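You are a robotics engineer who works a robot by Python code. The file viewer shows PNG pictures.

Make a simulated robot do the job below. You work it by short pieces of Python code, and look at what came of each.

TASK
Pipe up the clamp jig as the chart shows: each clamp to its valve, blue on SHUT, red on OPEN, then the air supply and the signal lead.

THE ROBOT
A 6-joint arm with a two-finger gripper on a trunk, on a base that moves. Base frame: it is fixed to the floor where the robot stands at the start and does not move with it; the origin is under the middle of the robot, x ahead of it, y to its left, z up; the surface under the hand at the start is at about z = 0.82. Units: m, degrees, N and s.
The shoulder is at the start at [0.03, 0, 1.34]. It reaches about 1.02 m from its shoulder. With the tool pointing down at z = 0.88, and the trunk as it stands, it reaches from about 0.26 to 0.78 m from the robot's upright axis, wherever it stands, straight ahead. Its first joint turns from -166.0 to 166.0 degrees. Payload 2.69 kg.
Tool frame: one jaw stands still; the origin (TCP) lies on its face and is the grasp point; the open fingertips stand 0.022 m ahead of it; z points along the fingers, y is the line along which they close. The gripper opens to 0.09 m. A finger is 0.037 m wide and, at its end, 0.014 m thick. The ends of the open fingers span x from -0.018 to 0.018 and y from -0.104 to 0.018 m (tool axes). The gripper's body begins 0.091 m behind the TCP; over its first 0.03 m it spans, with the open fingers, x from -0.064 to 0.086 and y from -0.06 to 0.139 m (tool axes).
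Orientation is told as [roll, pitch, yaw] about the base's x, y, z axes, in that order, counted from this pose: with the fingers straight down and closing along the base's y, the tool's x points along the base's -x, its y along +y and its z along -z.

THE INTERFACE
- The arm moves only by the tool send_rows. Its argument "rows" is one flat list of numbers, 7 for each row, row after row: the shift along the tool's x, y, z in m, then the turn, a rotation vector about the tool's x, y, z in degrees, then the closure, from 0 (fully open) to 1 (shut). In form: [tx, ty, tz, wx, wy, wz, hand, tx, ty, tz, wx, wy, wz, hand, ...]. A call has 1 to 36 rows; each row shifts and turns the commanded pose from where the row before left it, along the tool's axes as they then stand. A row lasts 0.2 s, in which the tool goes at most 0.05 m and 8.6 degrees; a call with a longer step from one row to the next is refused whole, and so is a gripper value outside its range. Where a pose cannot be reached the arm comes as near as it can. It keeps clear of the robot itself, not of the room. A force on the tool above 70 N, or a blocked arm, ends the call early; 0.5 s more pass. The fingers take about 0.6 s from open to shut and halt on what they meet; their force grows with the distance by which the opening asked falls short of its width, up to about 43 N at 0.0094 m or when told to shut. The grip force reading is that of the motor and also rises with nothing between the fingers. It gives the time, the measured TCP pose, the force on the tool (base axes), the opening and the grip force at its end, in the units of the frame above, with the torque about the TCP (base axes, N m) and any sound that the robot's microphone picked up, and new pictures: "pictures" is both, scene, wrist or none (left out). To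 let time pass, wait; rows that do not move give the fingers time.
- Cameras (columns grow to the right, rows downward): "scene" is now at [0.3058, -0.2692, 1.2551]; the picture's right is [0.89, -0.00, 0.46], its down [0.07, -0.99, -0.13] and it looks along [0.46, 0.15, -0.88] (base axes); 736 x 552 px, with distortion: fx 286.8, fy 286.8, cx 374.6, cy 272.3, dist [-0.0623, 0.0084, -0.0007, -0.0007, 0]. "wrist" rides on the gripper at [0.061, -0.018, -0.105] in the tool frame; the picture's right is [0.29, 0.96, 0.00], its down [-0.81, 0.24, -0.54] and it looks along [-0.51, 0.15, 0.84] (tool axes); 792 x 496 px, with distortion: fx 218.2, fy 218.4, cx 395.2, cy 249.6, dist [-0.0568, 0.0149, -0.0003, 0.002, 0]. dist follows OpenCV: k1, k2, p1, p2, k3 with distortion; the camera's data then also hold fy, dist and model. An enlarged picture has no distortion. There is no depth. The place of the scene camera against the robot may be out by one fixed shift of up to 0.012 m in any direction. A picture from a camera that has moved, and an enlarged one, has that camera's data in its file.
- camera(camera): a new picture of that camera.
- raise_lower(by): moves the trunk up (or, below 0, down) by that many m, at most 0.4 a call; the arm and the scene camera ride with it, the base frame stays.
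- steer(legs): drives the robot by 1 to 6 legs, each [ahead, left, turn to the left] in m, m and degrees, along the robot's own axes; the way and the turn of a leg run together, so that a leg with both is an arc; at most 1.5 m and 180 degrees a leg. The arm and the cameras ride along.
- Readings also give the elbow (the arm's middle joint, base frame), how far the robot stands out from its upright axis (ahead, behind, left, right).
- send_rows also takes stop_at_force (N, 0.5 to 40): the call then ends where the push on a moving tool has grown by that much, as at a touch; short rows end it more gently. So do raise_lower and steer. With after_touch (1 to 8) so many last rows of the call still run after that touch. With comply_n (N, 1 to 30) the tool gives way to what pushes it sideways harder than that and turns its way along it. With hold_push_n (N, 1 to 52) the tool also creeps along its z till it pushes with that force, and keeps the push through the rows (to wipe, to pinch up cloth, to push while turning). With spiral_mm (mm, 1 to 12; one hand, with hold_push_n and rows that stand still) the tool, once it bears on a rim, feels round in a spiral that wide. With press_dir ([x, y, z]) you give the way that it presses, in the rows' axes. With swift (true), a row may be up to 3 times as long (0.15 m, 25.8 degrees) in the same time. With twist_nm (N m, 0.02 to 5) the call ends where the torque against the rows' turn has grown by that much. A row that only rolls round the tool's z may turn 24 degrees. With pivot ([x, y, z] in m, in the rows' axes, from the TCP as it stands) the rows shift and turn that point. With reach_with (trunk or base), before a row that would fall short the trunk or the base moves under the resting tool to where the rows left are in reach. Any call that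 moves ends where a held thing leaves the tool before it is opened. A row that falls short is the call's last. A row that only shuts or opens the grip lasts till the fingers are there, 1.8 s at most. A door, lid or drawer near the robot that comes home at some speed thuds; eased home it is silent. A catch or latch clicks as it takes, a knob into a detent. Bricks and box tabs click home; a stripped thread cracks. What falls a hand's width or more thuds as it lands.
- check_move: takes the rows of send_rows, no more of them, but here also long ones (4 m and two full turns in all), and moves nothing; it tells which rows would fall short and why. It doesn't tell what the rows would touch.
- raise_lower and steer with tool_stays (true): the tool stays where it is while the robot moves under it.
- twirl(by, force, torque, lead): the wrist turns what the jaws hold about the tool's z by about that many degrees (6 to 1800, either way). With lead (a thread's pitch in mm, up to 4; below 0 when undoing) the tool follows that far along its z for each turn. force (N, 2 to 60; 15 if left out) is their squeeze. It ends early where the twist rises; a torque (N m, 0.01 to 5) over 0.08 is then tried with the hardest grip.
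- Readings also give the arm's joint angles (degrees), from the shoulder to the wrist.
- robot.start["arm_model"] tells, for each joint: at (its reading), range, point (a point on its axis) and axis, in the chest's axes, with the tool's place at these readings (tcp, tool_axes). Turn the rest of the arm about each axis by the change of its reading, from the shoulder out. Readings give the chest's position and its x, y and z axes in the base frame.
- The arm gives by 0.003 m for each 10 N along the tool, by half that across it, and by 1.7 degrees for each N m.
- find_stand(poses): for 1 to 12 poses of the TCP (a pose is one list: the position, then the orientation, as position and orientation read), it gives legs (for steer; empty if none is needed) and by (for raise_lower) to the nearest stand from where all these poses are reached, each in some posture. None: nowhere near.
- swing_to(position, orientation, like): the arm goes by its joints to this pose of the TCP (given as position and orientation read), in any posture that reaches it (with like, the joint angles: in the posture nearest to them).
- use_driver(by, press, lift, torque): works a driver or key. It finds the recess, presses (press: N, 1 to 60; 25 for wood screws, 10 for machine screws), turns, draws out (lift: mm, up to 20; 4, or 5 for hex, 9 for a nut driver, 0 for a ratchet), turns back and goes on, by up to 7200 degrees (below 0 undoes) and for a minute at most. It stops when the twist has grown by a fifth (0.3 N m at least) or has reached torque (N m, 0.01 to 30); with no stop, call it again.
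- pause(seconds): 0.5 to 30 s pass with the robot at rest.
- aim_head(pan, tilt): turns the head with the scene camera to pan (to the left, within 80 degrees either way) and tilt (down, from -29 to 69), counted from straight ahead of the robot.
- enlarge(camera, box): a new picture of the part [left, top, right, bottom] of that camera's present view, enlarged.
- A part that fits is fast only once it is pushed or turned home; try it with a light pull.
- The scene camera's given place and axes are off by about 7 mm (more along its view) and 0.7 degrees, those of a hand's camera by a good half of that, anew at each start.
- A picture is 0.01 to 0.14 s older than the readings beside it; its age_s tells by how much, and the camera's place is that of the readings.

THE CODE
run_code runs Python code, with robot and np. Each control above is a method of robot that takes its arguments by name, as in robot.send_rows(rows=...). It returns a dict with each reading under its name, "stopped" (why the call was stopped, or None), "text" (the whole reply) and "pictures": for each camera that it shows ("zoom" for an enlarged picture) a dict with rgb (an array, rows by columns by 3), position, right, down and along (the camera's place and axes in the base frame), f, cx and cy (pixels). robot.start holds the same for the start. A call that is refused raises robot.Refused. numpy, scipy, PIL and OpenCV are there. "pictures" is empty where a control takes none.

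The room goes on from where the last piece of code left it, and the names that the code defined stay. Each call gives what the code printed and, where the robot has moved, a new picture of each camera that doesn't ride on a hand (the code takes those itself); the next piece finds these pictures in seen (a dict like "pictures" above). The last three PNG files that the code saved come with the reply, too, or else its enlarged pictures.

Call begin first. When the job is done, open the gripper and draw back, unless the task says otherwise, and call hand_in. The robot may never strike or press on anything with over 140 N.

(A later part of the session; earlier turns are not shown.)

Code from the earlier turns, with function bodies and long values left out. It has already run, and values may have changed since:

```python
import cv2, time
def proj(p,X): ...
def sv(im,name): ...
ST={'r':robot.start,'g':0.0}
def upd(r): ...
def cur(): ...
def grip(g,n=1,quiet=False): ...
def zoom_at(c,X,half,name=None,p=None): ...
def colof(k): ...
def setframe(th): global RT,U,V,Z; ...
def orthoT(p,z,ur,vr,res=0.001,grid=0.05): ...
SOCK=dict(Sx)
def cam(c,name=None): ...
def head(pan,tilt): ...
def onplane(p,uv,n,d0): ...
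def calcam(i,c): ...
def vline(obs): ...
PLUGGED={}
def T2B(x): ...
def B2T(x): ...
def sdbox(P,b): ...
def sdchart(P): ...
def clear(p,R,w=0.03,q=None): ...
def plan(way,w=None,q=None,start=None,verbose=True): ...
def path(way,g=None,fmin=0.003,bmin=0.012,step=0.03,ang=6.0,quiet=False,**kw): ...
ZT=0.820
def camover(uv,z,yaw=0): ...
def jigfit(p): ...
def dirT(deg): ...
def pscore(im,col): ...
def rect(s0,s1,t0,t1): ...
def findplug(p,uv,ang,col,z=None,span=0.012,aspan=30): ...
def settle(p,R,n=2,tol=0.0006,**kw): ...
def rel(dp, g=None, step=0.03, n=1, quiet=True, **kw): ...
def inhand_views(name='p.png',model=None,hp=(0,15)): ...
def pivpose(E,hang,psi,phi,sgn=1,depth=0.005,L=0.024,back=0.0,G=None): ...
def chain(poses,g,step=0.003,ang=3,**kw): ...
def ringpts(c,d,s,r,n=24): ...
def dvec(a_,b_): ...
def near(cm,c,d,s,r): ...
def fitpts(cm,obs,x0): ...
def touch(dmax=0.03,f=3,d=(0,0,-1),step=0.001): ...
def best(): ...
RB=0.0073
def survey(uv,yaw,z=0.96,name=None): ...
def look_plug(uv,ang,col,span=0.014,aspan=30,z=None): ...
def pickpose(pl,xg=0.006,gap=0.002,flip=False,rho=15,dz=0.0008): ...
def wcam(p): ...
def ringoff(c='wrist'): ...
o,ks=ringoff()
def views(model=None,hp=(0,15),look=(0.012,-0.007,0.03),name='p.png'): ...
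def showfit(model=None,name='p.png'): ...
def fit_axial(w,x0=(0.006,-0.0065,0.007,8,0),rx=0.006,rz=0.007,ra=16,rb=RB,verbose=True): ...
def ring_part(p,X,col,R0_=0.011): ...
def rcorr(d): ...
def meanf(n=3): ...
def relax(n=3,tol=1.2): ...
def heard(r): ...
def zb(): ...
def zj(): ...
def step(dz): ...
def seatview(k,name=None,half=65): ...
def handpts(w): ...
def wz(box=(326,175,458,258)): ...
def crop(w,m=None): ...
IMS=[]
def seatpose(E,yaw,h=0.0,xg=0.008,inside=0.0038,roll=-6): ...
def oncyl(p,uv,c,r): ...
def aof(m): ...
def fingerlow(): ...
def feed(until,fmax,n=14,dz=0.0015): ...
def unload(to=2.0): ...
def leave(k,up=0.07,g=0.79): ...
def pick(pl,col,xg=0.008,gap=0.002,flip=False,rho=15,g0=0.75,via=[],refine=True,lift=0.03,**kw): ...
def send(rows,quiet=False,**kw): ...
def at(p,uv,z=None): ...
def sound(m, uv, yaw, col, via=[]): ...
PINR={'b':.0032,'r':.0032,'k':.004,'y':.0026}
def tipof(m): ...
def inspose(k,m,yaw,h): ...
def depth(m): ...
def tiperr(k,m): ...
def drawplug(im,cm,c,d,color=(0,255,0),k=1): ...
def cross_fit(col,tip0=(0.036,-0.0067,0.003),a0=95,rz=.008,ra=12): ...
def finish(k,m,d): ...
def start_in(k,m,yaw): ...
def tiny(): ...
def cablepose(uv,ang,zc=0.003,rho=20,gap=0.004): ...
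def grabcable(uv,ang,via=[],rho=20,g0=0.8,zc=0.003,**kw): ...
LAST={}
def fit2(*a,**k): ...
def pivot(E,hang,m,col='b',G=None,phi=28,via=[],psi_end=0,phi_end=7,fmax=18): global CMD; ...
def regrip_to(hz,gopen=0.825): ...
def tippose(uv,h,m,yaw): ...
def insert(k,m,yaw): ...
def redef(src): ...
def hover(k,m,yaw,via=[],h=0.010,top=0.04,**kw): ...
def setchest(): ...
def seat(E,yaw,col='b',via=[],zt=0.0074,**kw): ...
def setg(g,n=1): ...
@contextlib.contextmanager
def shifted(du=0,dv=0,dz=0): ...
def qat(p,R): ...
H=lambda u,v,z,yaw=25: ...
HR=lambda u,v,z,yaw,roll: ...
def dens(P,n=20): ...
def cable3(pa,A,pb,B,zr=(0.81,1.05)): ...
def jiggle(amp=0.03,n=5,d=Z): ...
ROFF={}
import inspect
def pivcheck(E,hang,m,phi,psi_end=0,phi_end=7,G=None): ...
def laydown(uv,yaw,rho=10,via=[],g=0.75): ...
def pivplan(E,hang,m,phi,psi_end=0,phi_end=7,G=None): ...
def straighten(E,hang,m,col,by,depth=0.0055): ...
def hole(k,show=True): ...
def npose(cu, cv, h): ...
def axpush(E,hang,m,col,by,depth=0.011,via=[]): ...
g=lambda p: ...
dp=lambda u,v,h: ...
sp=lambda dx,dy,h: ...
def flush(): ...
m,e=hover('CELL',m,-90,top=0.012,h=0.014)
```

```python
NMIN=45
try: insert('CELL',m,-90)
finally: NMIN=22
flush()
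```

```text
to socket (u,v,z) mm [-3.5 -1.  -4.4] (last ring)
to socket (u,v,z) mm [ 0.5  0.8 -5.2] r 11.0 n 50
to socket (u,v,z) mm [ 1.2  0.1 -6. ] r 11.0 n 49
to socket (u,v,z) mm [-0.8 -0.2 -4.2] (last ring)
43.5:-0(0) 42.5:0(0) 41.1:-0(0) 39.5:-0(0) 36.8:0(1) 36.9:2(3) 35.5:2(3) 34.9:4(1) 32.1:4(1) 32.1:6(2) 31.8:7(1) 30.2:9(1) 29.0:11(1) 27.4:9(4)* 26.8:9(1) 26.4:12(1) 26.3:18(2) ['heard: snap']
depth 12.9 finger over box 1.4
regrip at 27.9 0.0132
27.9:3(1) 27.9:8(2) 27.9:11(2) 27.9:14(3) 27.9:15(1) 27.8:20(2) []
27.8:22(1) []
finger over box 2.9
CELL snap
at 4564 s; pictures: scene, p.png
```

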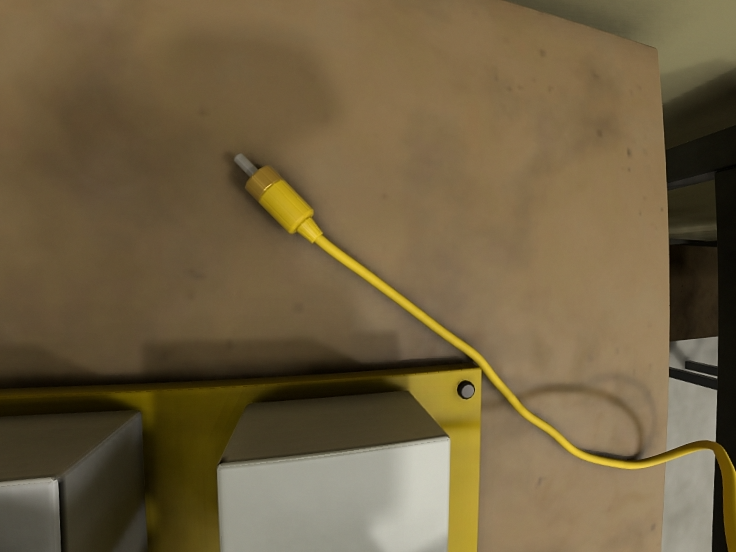

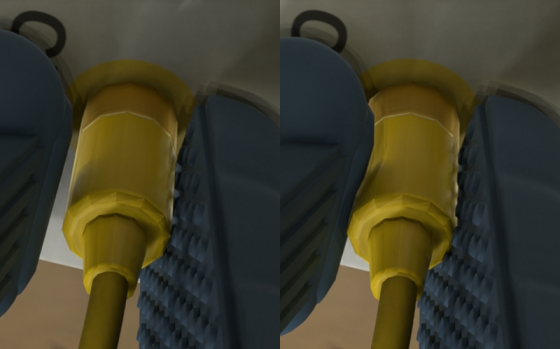

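```python
leave('CELL',up=0.15); head(0,8); S=cam('scene'); sv(orthoT(S,ZT+RB,(0.6,1.0),(-0.9,-0.35)),'o.png'); W=cam('wrist','w.png')
```

```text
force [-0.3, -0.5, -0.2]
at 4569 s; pictures: scene, o.png, w.png
```

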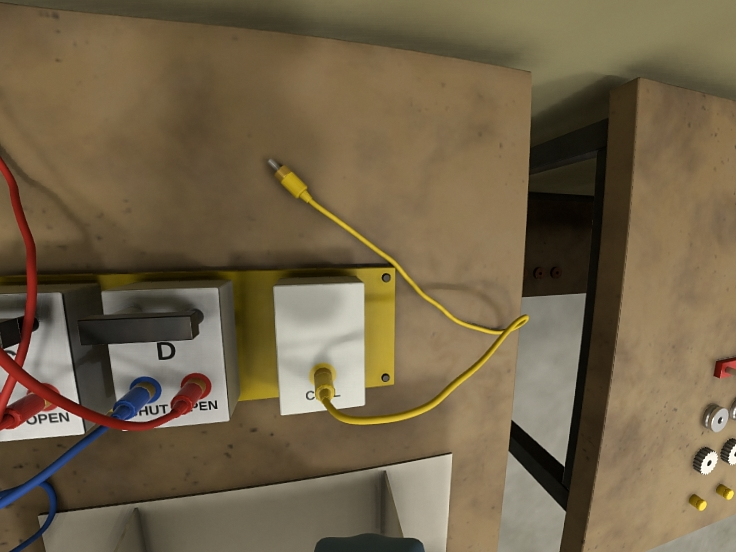

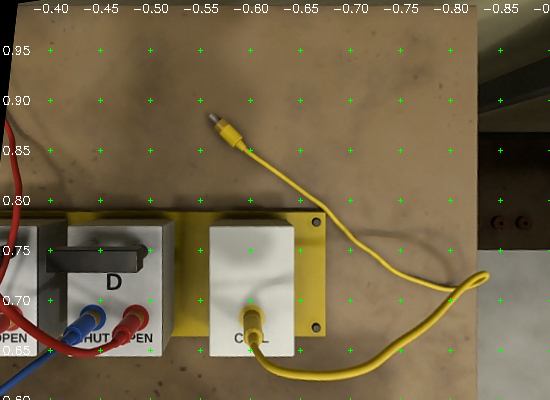

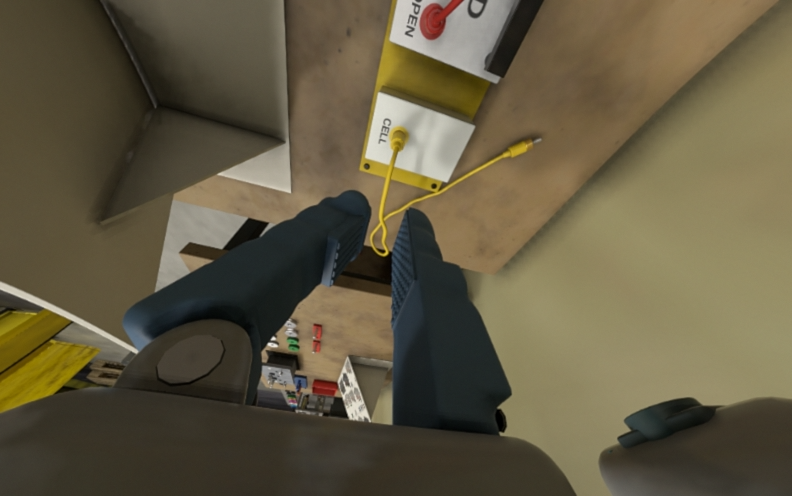

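```python
pl=look_plug((0.866,-0.578),42,'y',span=0.006,aspan=10); print({k:v for k,v in pl.items() if k!='im'})
head(0,0)
for rho in (8,11):
    p,R=pickpose(pl,0.007,0.002,False,rho); print(rho,end=' '); s=plan([H(0.78,-0.59,1.06,-110),(p+[0,0,0.08],R),(p,R)],w=0.0225)
pick(pl,'y',xg=0.007,rho=10,g0=0.75,via=[H(0.78,-0.59,1.06,-110)]); flush()
```

```text
{'uv': array([ 0.8678, -0.5774]), 'ang': 45.451631111630185, 'score': np.float64(0.6901504397392273), 'z': 0.828}
8 plan: fingers {'table': 0.001, 'CELLb': 0.033} body {'barD': 0.047, 'wall': 0.052} lim 34 q5 41 jump 4 err 0.0000 [  3  68   0  65  -8  41 138]
11 plan: fingers {'table': 0.002, 'CELLb': 0.031} body {'barD': 0.04, 'wall': 0.057} lim 30 q5 37 jump 4 err 0.0000 [  2  67   0  68 -12  37 142]
plan: fingers {'table': 0.002, 'CELLb': 0.031} body {'barD': 0.042, 'wall': 0.056} lim 32 q5 39 jump 1 err 0.0000 [  2  68   0  67 -11  39 140]
wrist re-find: side -0.6 along -1.0 ang -0.9 score 0.71
touch height over the bench -0.0001
width 0.0111 0.0111 41.6
at 4582 s; pictures: scene, p.png
```

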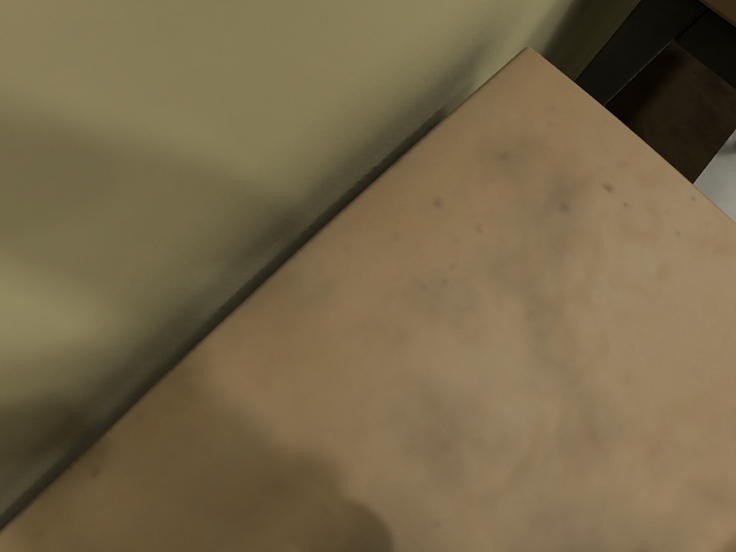

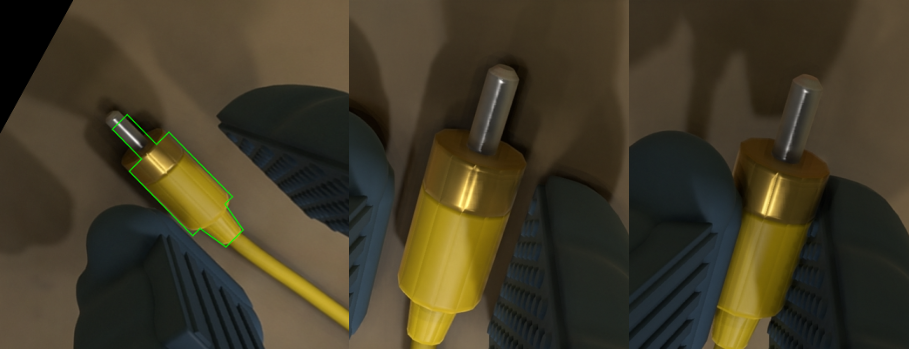

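```python
path([HR(0.85,-0.59,0.93,-125,8),H(0.80,-0.605,0.94,-90)],step=0.012,ang=4,quiet=True)
head(-25,22); W=cam('wrist','w.png'); print(ST['r']['width'])
```

```text
0.0111
at 4587 s; pictures: scene, w.png
```

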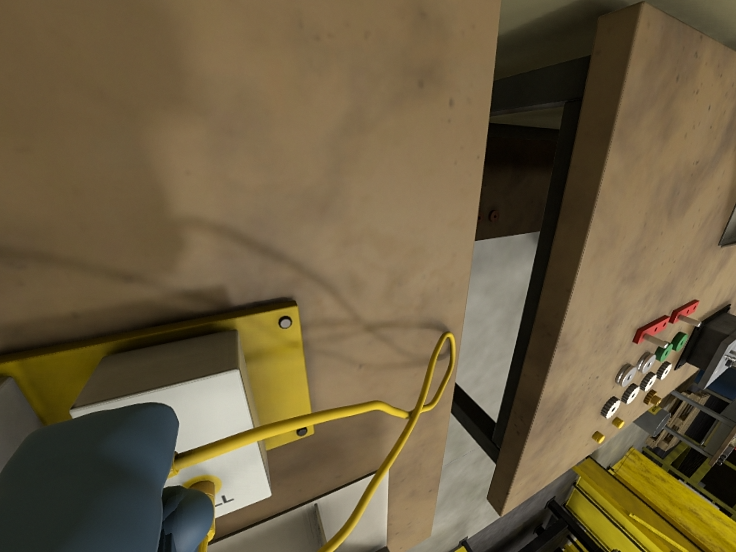

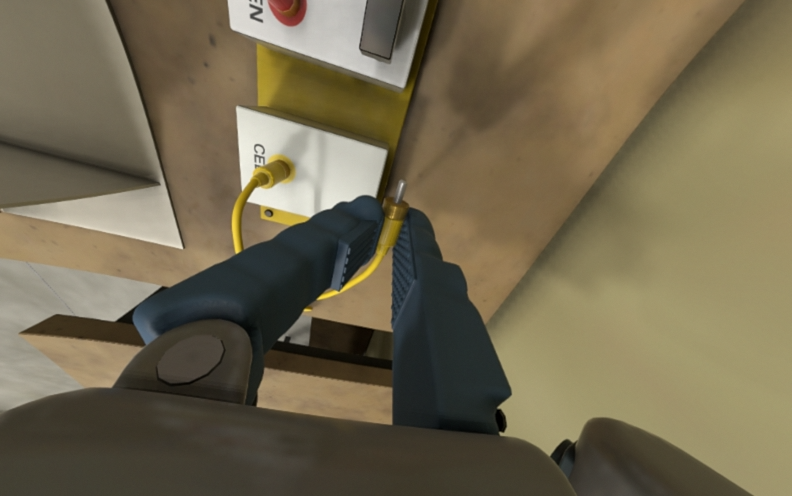

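```python
head(0,0)
try: m=seat((0.7825,-0.603),-90,'y',top=0.03,xg=0.007,roll=-2); print(m)
finally: flush()
```

```text
plan: fingers {'CELLb': -0.0, 'plugCELL': 0.027} body {'barD': 0.066, 'plugCELL': 0.077} lim 60 q5 44 jump 1 err 0.0001 [ 7 58  0 80  0 44 83]
seat: contact at plug depth 12.6 mm side err [-0.9 -0.1]
[g1.000 zc 12.6 F 1 w 11.1 N 42] [g1.000 zc 12.6 F 6 w 11.1 N 42] [g0.866 zc 10.2 F -0 w 13.6 N 7] [g0.866 zc 9.0 F 5 w 13.6 N 7] [g0.866 zc 8.8 F 8 w 13.6 N 7] [g0.866 zc 8.8 F 8 w 13.6 N 7] [g0.866 zc 8.3 F 10 w 13.6 N 6] [g0.866 zc 8.0 F 11 w 13.4 N 7] [g0.866 zc 7.5 F 12 w 13.6 N 8] [g0.866 zc 7.5 F 13 w 13.6 N 7] [g0.866 zc 5.7 F 16 w 13.6 N 7]
width 0.0133 33.0
in hand: middle [15.5 -6.6  7.7] a 91.9 b -0.3 tip [41.5 -6.7  6.8] score 0.85
Traceback (most recent call last):
  File "code363", line 2, in <module>
    try: m=seat((0.7825,-0.603),-90,'y',top=0.03,xg=0.007,roll=-2); print(m)
           ~~~~^^^^^^^^^^^^^^^^^^^^^^^^^^^^^^^^^^^^^^^^^^^^^^^^^^^
RuntimeError: plug slid along
at 4614 s; pictures: scene, p.png
```

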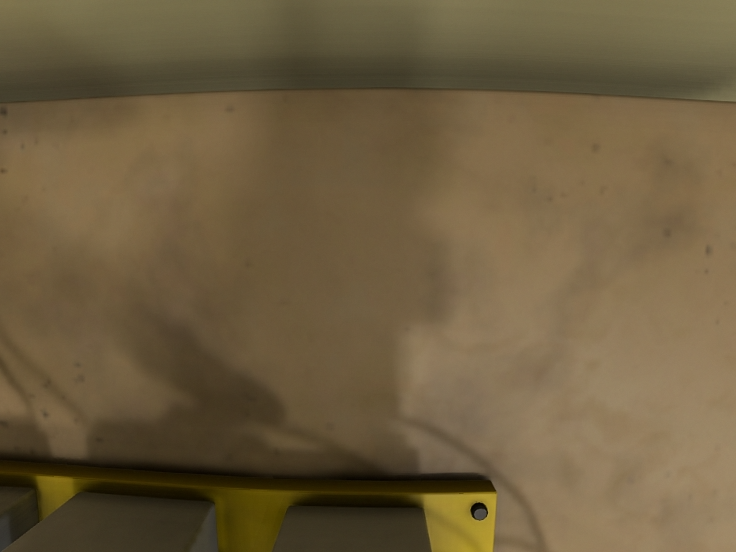

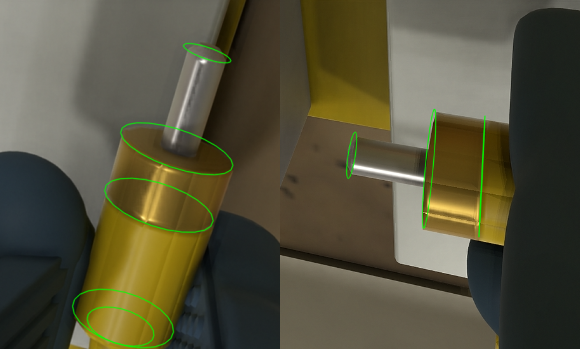

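```python
m=LAST['m']
redef(inspect.getsource(axpush).replace("setg(0.89)","setg(0.882)"))
m=axpush((0.762,-0.635),90,m,'y',0.0075,via=[H(0.775,-0.67,0.935,-90)]); print(m,ST['r']['width']); flush()
```

```text
axis [-0.  1. -0.]
plan: fingers {'CELLb': 0.013, 'plate': 0.016} body {'plugCELL': 0.058, 'barD': 0.08} lim 60 q5 38 jump 1 err 0.0000 [12 58  0 84 -3 38 80]
face at [-0.7  5.6  1.2] True
0.1:6(0)/13.3 0.1:9(0)/13.3 0.3:12(1)/13.3 0.3:16(1)/13.3 0.5:18(0)/13.3 2.2:20(-0)/13.3 4.1:19(0)/13.3 5.3:20(0)/13.3 5.8:21(-0)/13.3 6.1:26(2)/13.3 6.2:29(-1)/13.3
in hand: middle [ 9.3 -6.6  7.5] a 89.1 b -0.1 tip [35.2 -6.6  8. ] score 0.81
(array([ 0.0093, -0.0066,  0.0075]), array([ 0.9999, -0.0013,  0.0164])) 0.0129
at 4640 s; pictures: scene, p.png
```

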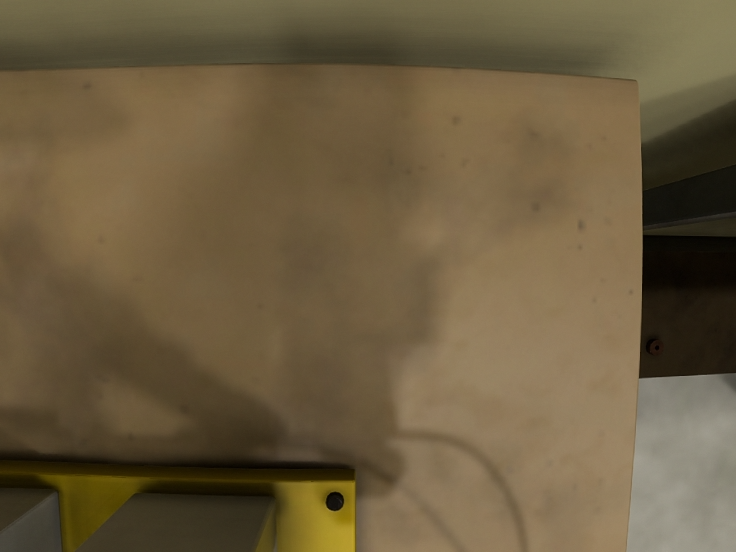

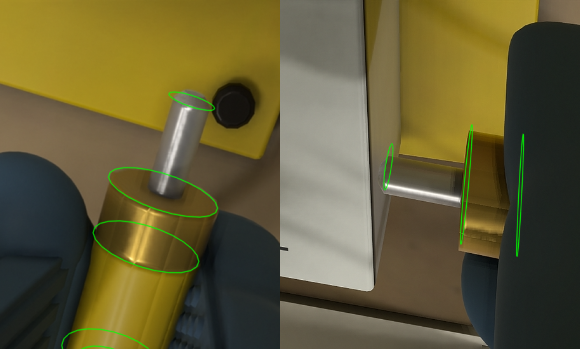

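```python
try:
    m=pivot((0.765,-0.635),90,m,'y',phi=27,G=(0.002,0.006))
    m=sound(m,(0.762,-0.612),-90,'y',via=[(cur()[0]+[0,0,0.03],cur()[1])]); print(m,tipof(m))
    if tipof(m)[2]>0.0405: PBG=0.88; m=pushback(m,tipof(m)[2]-0.038,'y'); print(m,tipof(m))
finally: flush()
with shifted(0,0.25,0): yaws('SIG',m,(-120,-105,-90,-75,-60,-30,0))
W=cam('wrist','w.png')
```

```text
plan: fingers {'CELLb': 0.006, 'plugCELL': 0.021} body {'barD': 0.029, 'plugCELL': 0.048} lim 51 q5 40 jump 5 err 0.0001 [  7  54   0  86 -11  40  91]
pivot: psi0 60 start err [-0.3  0.5  2.8] face met -0.6 mm late 
force 6.9 [-0.8, -6.9, -0.3] 0.0136 16.2
  mid err [-1.1 -3.2 -0. ]
force 2.5 [-1.4, -2.2, -0.2] 0.0136 15.4
in hand: middle [ 0.3 -6.5 16.9] a 12.2 b -0.6 tip [ 5.8 -6.8 42.3] score 0.77
0.0136 15.3
tip depth by touch 39.3 finger over box 14.9
in hand: middle [ 1.6 -6.6 13.8] a 11.3 b -0.3 tip [ 6.7 -6.7 39.3] score 0.72
(array([ 0.0016, -0.0066,  0.0138]), array([ 0.1967, -0.0058,  0.9804])) [ 0.0067 -0.0067  0.0393]
-120 | F plugS4 4 plugO4 28 | B barC 45 plugO3 69 | q [ -3  50   0  96 -15  41 135]
-105 | F plugS4 12 plugO4 26 | B barC 60 plugS3 69 | q [ -4  49   0  98 -18  38 124]
-90 | F plugS4 15 plugO4 26 | B plugO4 69 plugS3 69 | q [ -5  48   0 100 -21  34 112]
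-75 | F plugS4 11 plugO4 28 | B plugO4 60 plugO3 66 | q [ -5  47   0 103 -23  29  99]
-60 | F plugS4 8 plugO4 31 | B plugO3 51 plugO4 55 | q [ -4  46   0 105 -24  25  86]
-30 | F plugS4 9 plugO4 30 | B plugO2 37 plugO3 40 | q [ -3  45   0 109 -20  17  51]
0 | F plugS4 14 plugO4 27 | B plugS2 38 chart 42 | q [  0  44   0 111   2  13  -2]
at 4664 s; pictures: scene, p.png, w.png
```

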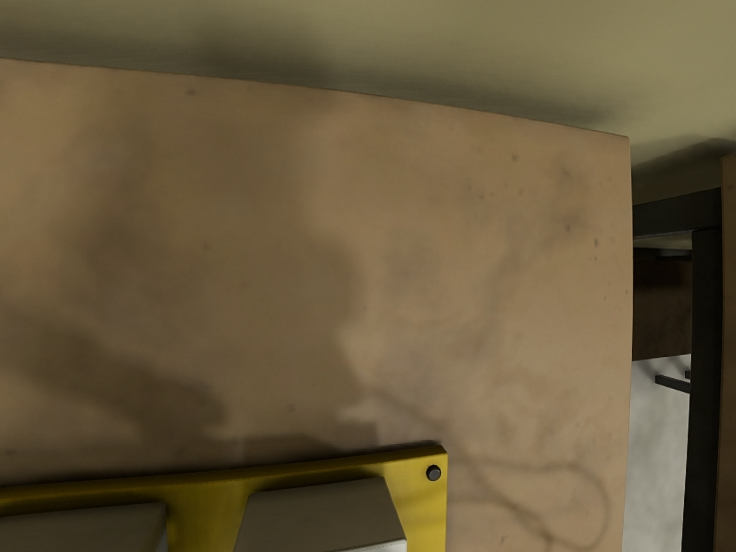

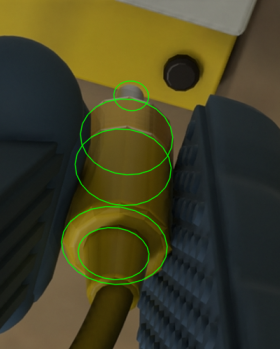

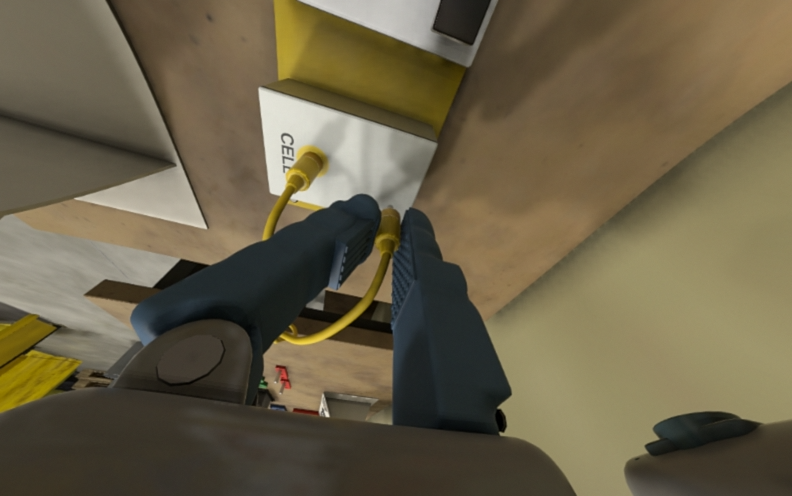

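```python
path([H(0.76,-0.615,1.04,-90),H(0.75,-0.52,1.10,-90),H(0.73,-0.42,1.10,-90)],step=0.012,quiet=True); IMS.append(cam('wrist')['rgb'][50:450,150:600]); print(ST['r']['force'])
upd(robot.steer(legs=[[-0.005,0.24,0]],tool_stays=True)); setchest()
path([H(0.71,-0.30,1.06,-90)],step=0.012,quiet=True); IMS.append(cam('wrist')['rgb'][50:450,150:600]); print(ST['r']['force']); flush(); head(-25,28)
```

```text
[-0.9, 0.2, -0.2]
base [ 0.118 -0.296] -13.2
[0.1, -0.1, -0.6]
at 4680 s; pictures: scene, p.png
```

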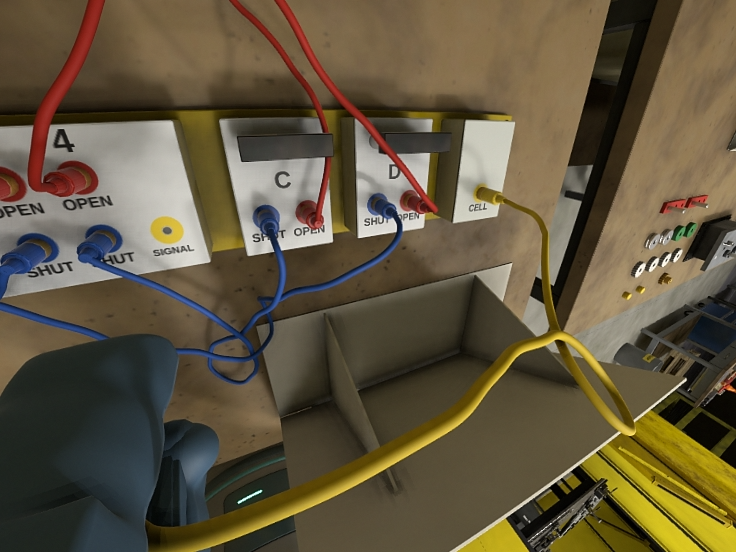

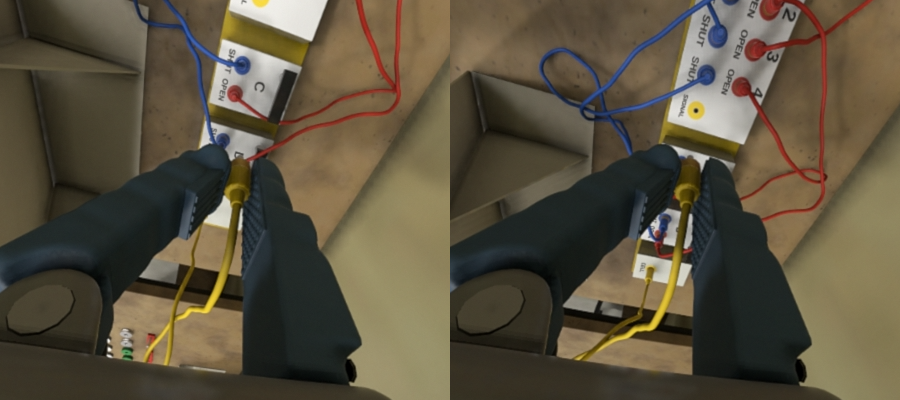

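```python
head(0,15)
m,e=hover('SIG',m,-90,top=0.05,h=0.014); o,sc=hole('SIG'); print(ROFF['SIG']@RT*1e3 if 'SIG' in ROFF else None,ST['r']['force']); flush(); W=cam('wrist','w.png')
```

```text
plan: fingers {'Vb': 0.009, 'plugS4': 0.017} body {'plugO4': 0.06, 'plugS3': 0.073} lim 48 q5 35 jump 1 err 0.0000 [ -6  48   0  99 -20  35 112]
in hand: middle [ 1.6 -6.5 13.8] a 11.3 b -0.4 tip [ 6.7 -6.7 39.3] score 0.71
to socket (u,v,z) mm [ -0.2  -3.  -13.7] r 11.0 n 48
hole off [ 1.15 -0.35] r 3.4 score 39
[ 1.1161 -0.1177  0.    ] [-0.2, -0.2, 0.1]
at 4684 s; pictures: scene, p.png, w.png
```

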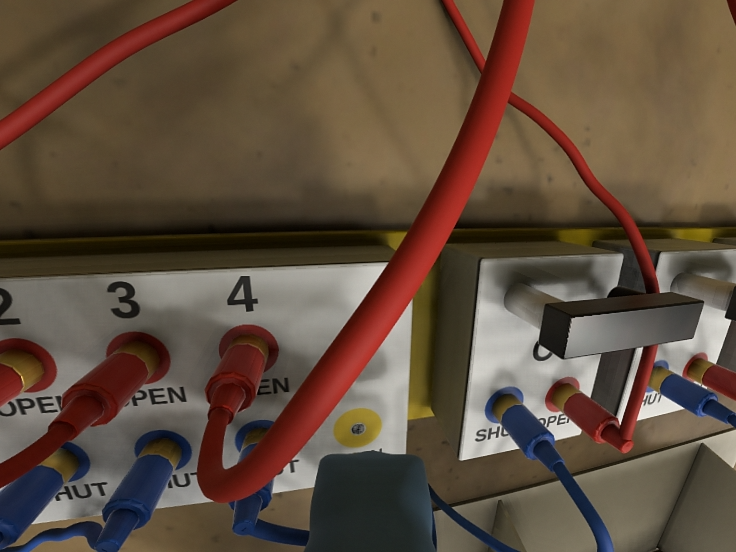

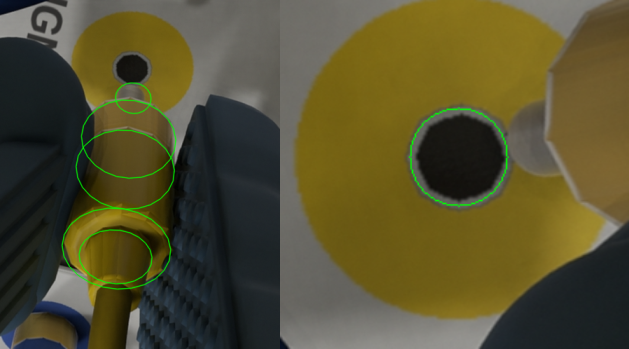

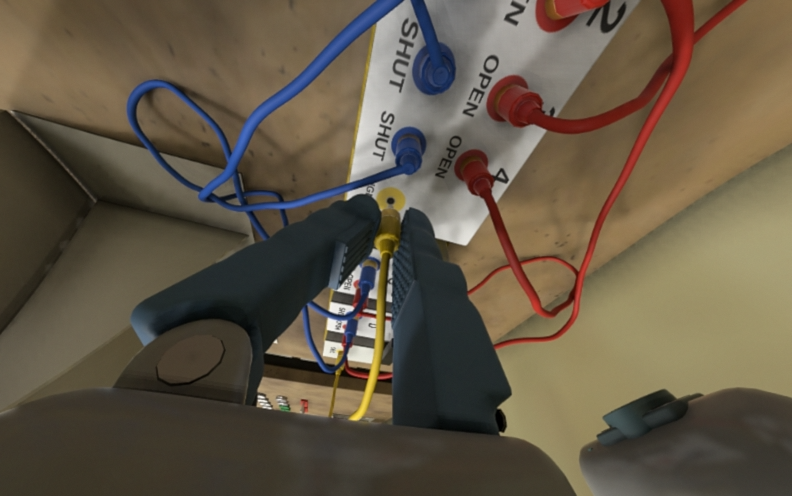

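```python
NMIN=47
try: insert('SIG',m,-90)
finally: NMIN=22; flush()
```

```text
to socket (u,v,z) mm [ 1.4 -2.  -4.9] (last ring)
to socket (u,v,z) mm [ 0.8  2.  -4.5] (last ring)
to socket (u,v,z) mm [-0.7 -0.7 -3.8] (last ring)
to socket (u,v,z) mm [-0.3  0.2 -2.3] (last ring)
43.0:-0(0) 41.6:-0(0) 41.2:-0(1) 38.9:-0(0) 37.0:1(1) 35.5:3(2) 36.4:4(4) 33.6:3(0) 32.5:6(1) 32.4:8(2) 32.1:9(2) 30.7:11(2) 28.5:9(1) 26.9:9(2)* 26.6:11(2) 26.6:16(1) ['heard: snap']
depth 13.3 finger over box 1.9
regrip at 28.2 0.0132
28.2:3(3) 28.1:5(1) 28.1:10(2) 28.1:12(2) 28.1:15(3) 28.0:19(1) 28.0:24(3) []
28.0:26(1) []
finger over box 3.3
SIG snap
at 4729 s; pictures: scene, p.png
```

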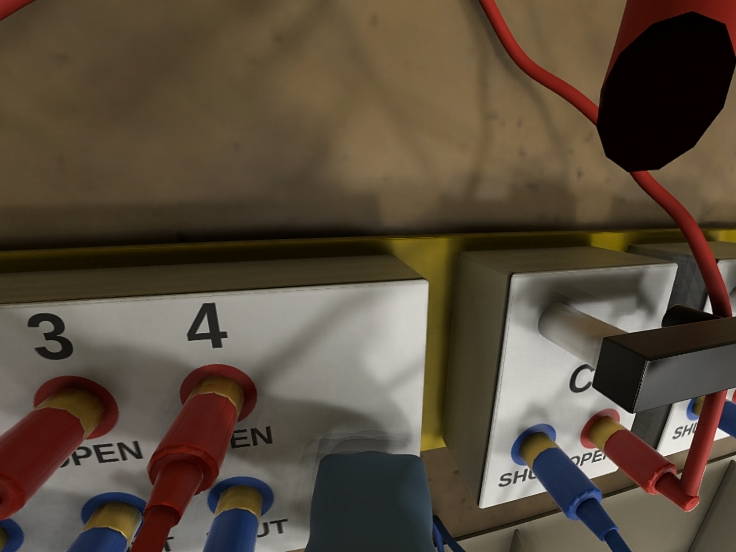

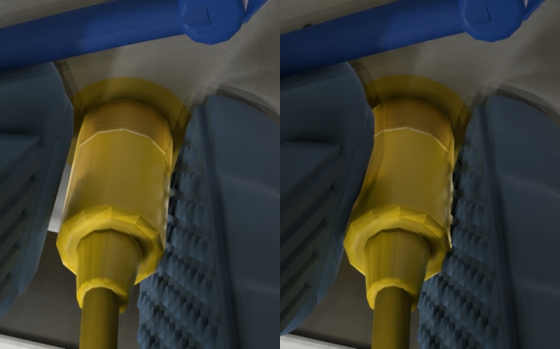

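```python
grip(0.79,2,quiet=True); _,R=cur(); rel(R[:,1]*[1,1,0]*0.002,n=1); PLUGGED['SIG']=1
for i in range(3):
    r=rel([0,0,0.05],step=0.005,stop_at_force=4); print(r['stopped'],r['force']); IMS.append(cv2.resize(cam('scene')['rgb'],(480,360)))
    if r['stopped']: break
flush(); W=cam('wrist','w.png')
```

```text
None [-0.5, 0.3, -0.1]
None [0.3, 0.4, -0.2]
None [0.7, 0.1, -0.6]
at 4737 s; pictures: scene, p.png, w.png
```

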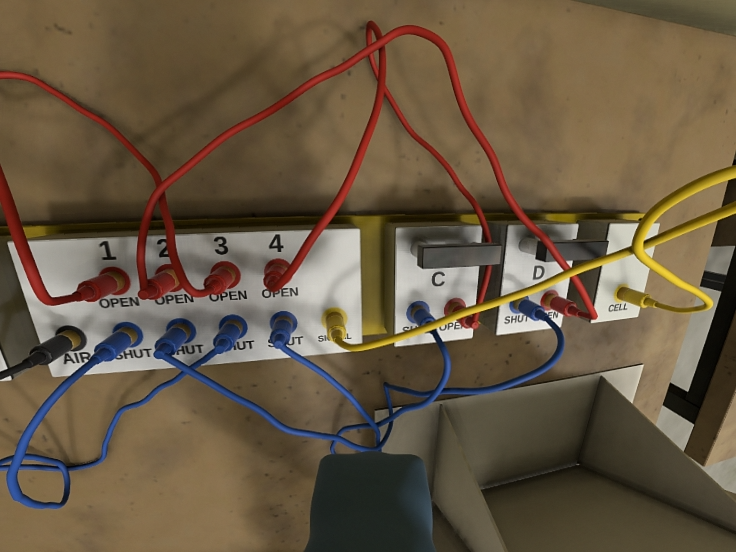

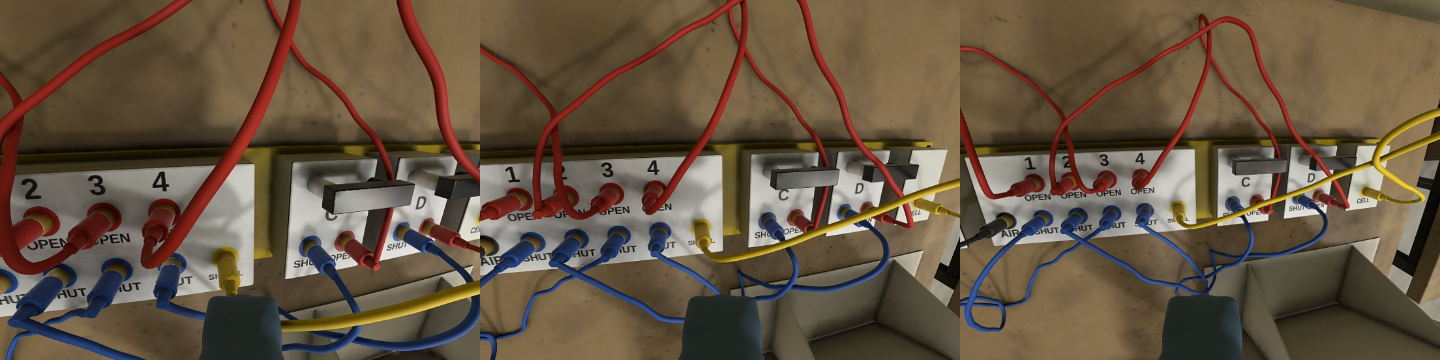

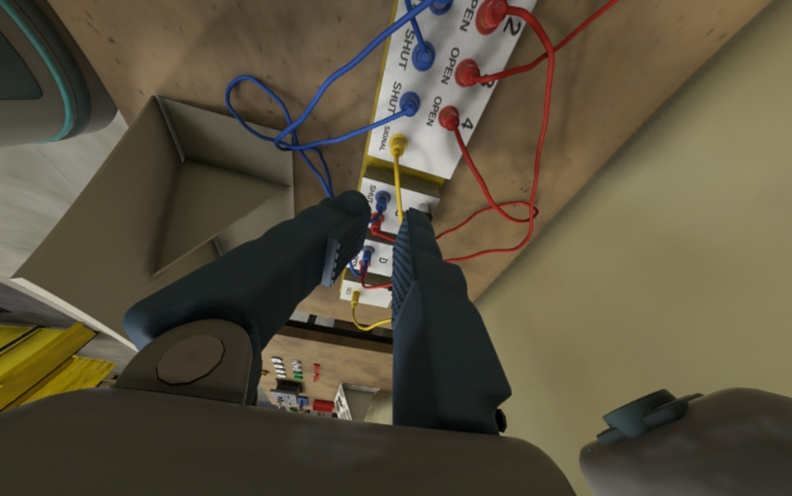

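```python
def tile(k,S):
    z=zoom_at('scene',SOCK[k]+[0,0,0.012],62,None,S); im=z['rgb'].copy()
    f=ring_part(z,SOCK[k],colof(k)); o=f[0] if f and np.linalg.norm(f[0])<0.006 else np.zeros(3)
    for s,r in((0,RB),(.008,RB),(.026,RB)):
        P=proj(z,ringpts(SOCK[k]+o,Z*1.0+[1e-9,0,0],s,r))
        for q in P[::3]: cv2.circle(im,(int(round(q[0])),int(round(q[1]))),1,(0,255,0),-1)
    c=proj(z,SOCK[k]+o+[0,0,0.014]); h=np.linalg.norm(proj(z,SOCK[k]+[0,0,0.014]+0.012*U)-proj(z,SOCK[k]+[0,0,0.014]-0.012*U)); h=max(h,np.linalg.norm(proj(z,SOCK[k]+[0,0,0.014]+0.012*V)-proj(z,SOCK[k]+[0,0,0.014]-0.012*V)))*1.25
    t=cv2.resize(cv2.getRectSubPix(im,(int(2*h),int(2*h)),(float(c[0]),float(c[1]))),(300,300)); t=(255*(t/255.)**0.75).astype(np.uint8)
    cv2.putText(t,k,(5,22),0,0.7,(255,255,255),2); return t
TL={}
head(0,-10)
path([H(0.70,-0.29,1.15,-90),H(0.78,-0.40,1.17,0)],step=0.02,quiet=True)
p,R=camover((0.90,-0.46),1.14,0); path([(p,R)],quiet=True); head(20,0); S=cam('scene'); print(B2T(S['position']))
for k in ('SIG','CS','CO','DS','DO','CELL','O4','O3'): TL[k]=tile(k,S)
ks=list(TL); sv(np.vstack([np.hstack([TL[k] for k in ks[:4]]),np.hstack([TL[k] for k in ks[4:8]])]),'t.png')
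```

```text
plan: fingers {'wall': 0.099, 'barD': 0.224} body {'wall': 0.057, 'chart': 0.186} lim 20 q5 72 jump 11 err 0.0376 [ 21  63   0  29   0  87 -21]
Traceback (most recent call last):
  File "code370", line 13, in <module>
    p,R=camover((0.90,-0.46),1.14,0); path([(p,R)],quiet=True); head(20,0); S=cam('scene'); print(B2T(S['position']))
                                      ~~~~^^^^^^^^^^^^^^^^^^^^
  File "code26", line 61, in path
    raise RuntimeError('path refused by my check')
RuntimeError: path refused by my check
at 4744 s; pictures: scene
```

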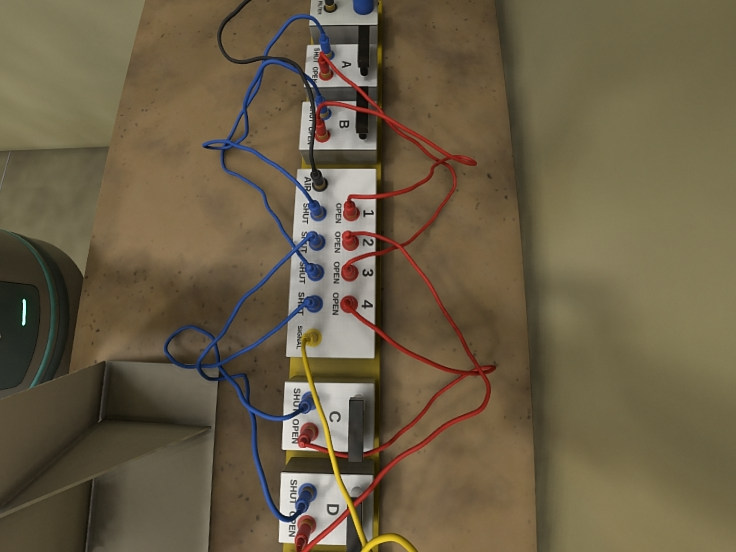

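```python
path([H(0.80,-0.36,1.13,-90)],step=0.02,quiet=True); head(0,25); S=cam('scene','s.png'); print(B2T(S['position']))
ks=('SIG','CS','CO','DS','DO','CELL','O4','O3')
for k in ks: TL[k]=tile(k,S)
sv(np.vstack([np.hstack([TL[k] for k in ks[:4]]),np.hstack([TL[k] for k in ks[4:8]])]),'t.png')
```

```text
[ 0.873  -0.3618  1.1863]
at 4749 s; pictures: scene, s.png, t.png
```

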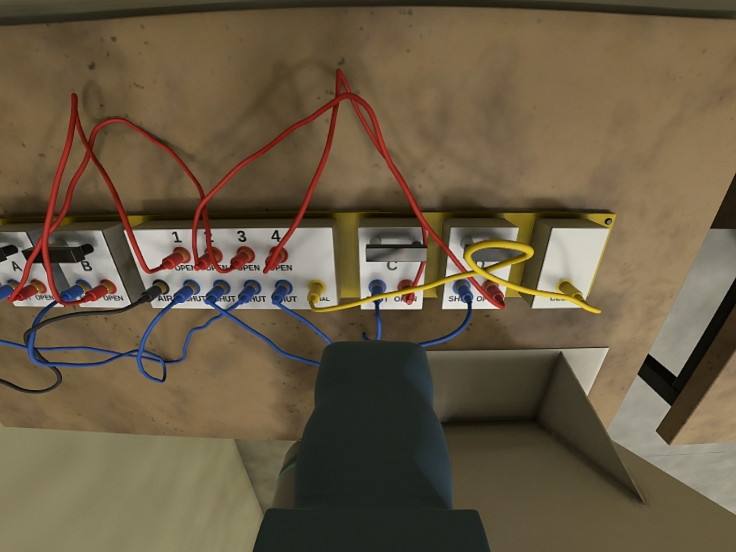

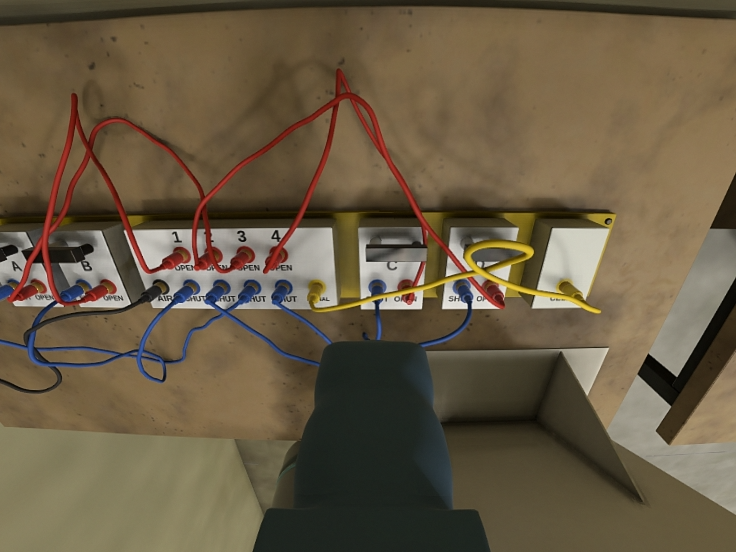

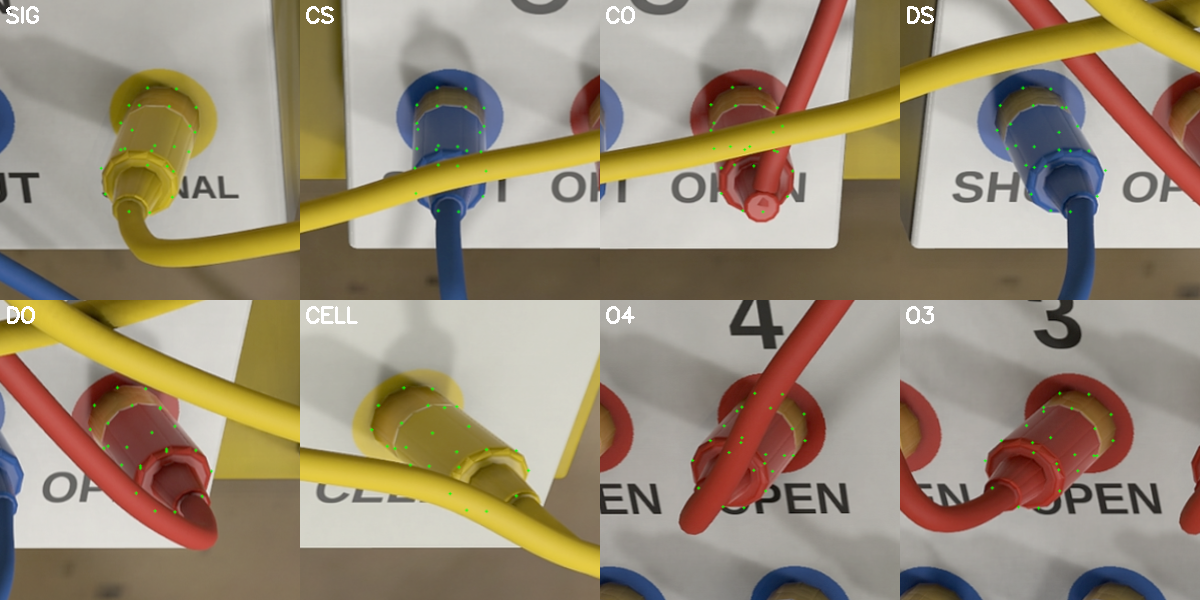

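```python
ks1=('S4','S3','S2','S1','O2','O1','AIR')
for k in ks1: TL[k]=tile(k,S)
upd(robot.steer(legs=[[-0.005,0.28,0]])); setchest()
S=cam('scene'); print(B2T(S['position']))
ks2=('BS','BO','AS','AO','FIL')
for k in ks2: TL[k]=tile(k,S)
ks=ks1+ks2
sv(np.vstack([np.hstack([TL[k] for k in ks[i:i+4]]) for i in (0,4,8)]),'t.png')
```

```text
base [ 0.112 -0.014] -12.6
[ 0.8679 -0.0773  1.1862]
at 4751 s; pictures: scene, t.png
```

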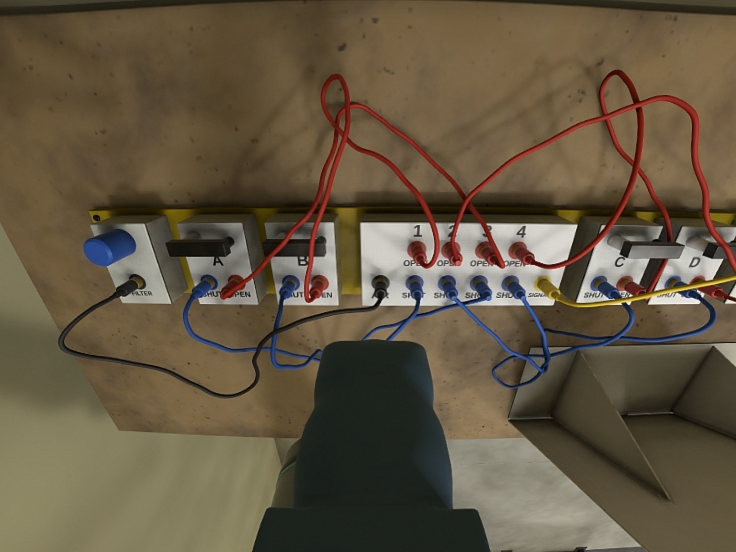

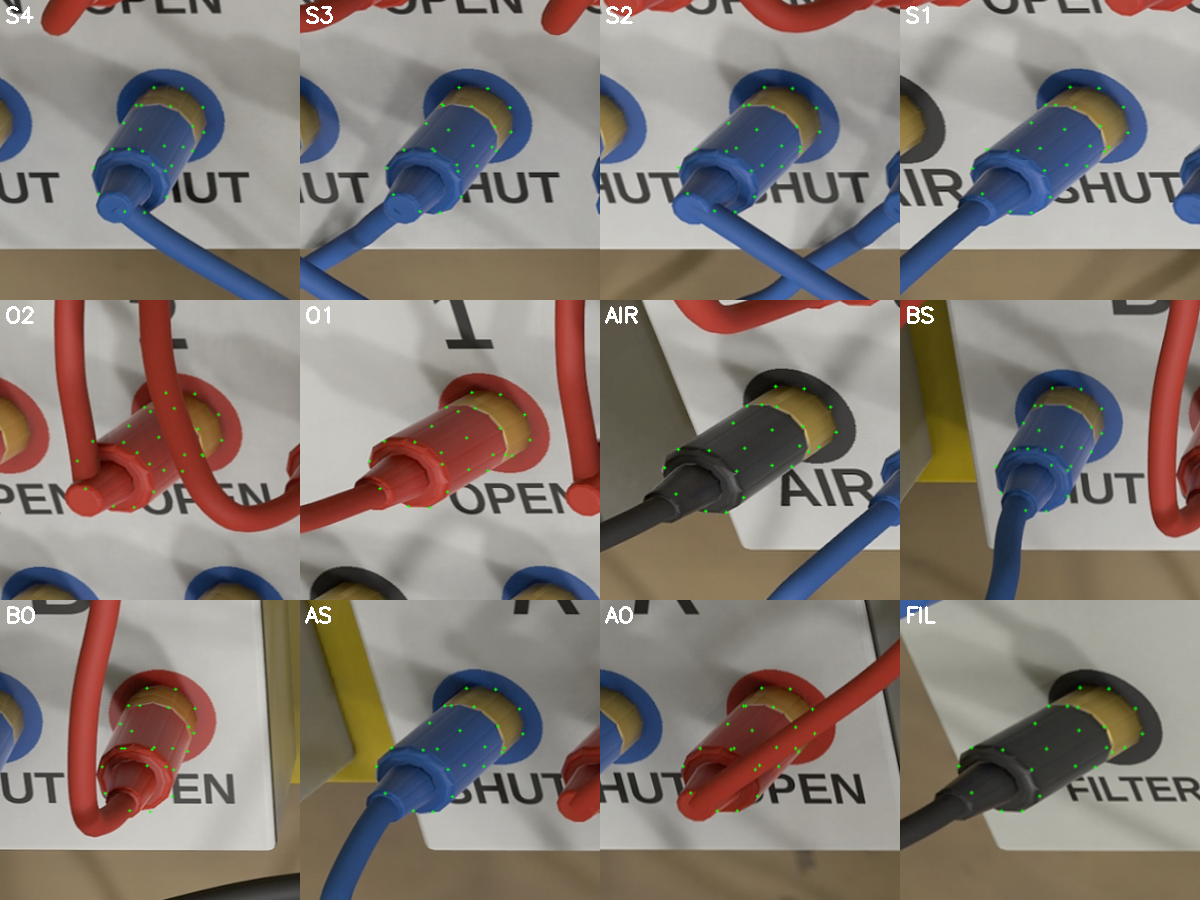

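```python
path([H(0.70,-0.10,1.25,-60),H(0.58,-0.08,1.30,0)],step=0.025,quiet=True); grip(0.0,3,quiet=True)
upd(robot.steer(legs=[[-0.18,-0.22,0]])); setchest()
path([H(0.40,-0.30,1.32,0),H(0.36,-0.36,1.32,-90)],step=0.025,quiet=True)
head(0,-12); S=cam('scene'); print(B2T(S['position']))
zoom_at('scene',T2B((0.47,-0.55,0.96)),150,'c.png',S)
z=zoom_at('scene',T2B((0.72,-0.17,0.87)),270,'j.png',S)
sv(orthoT(S,ZT,(0.30,1.0),(-0.85,0.46),res=0.0012),'o.png')
```

```text
base [-0.068 -0.235] -12.7
[ 0.5063 -0.3608  1.3836]
at 4765 s; pictures: scene, c.png, j.png, o.png
```

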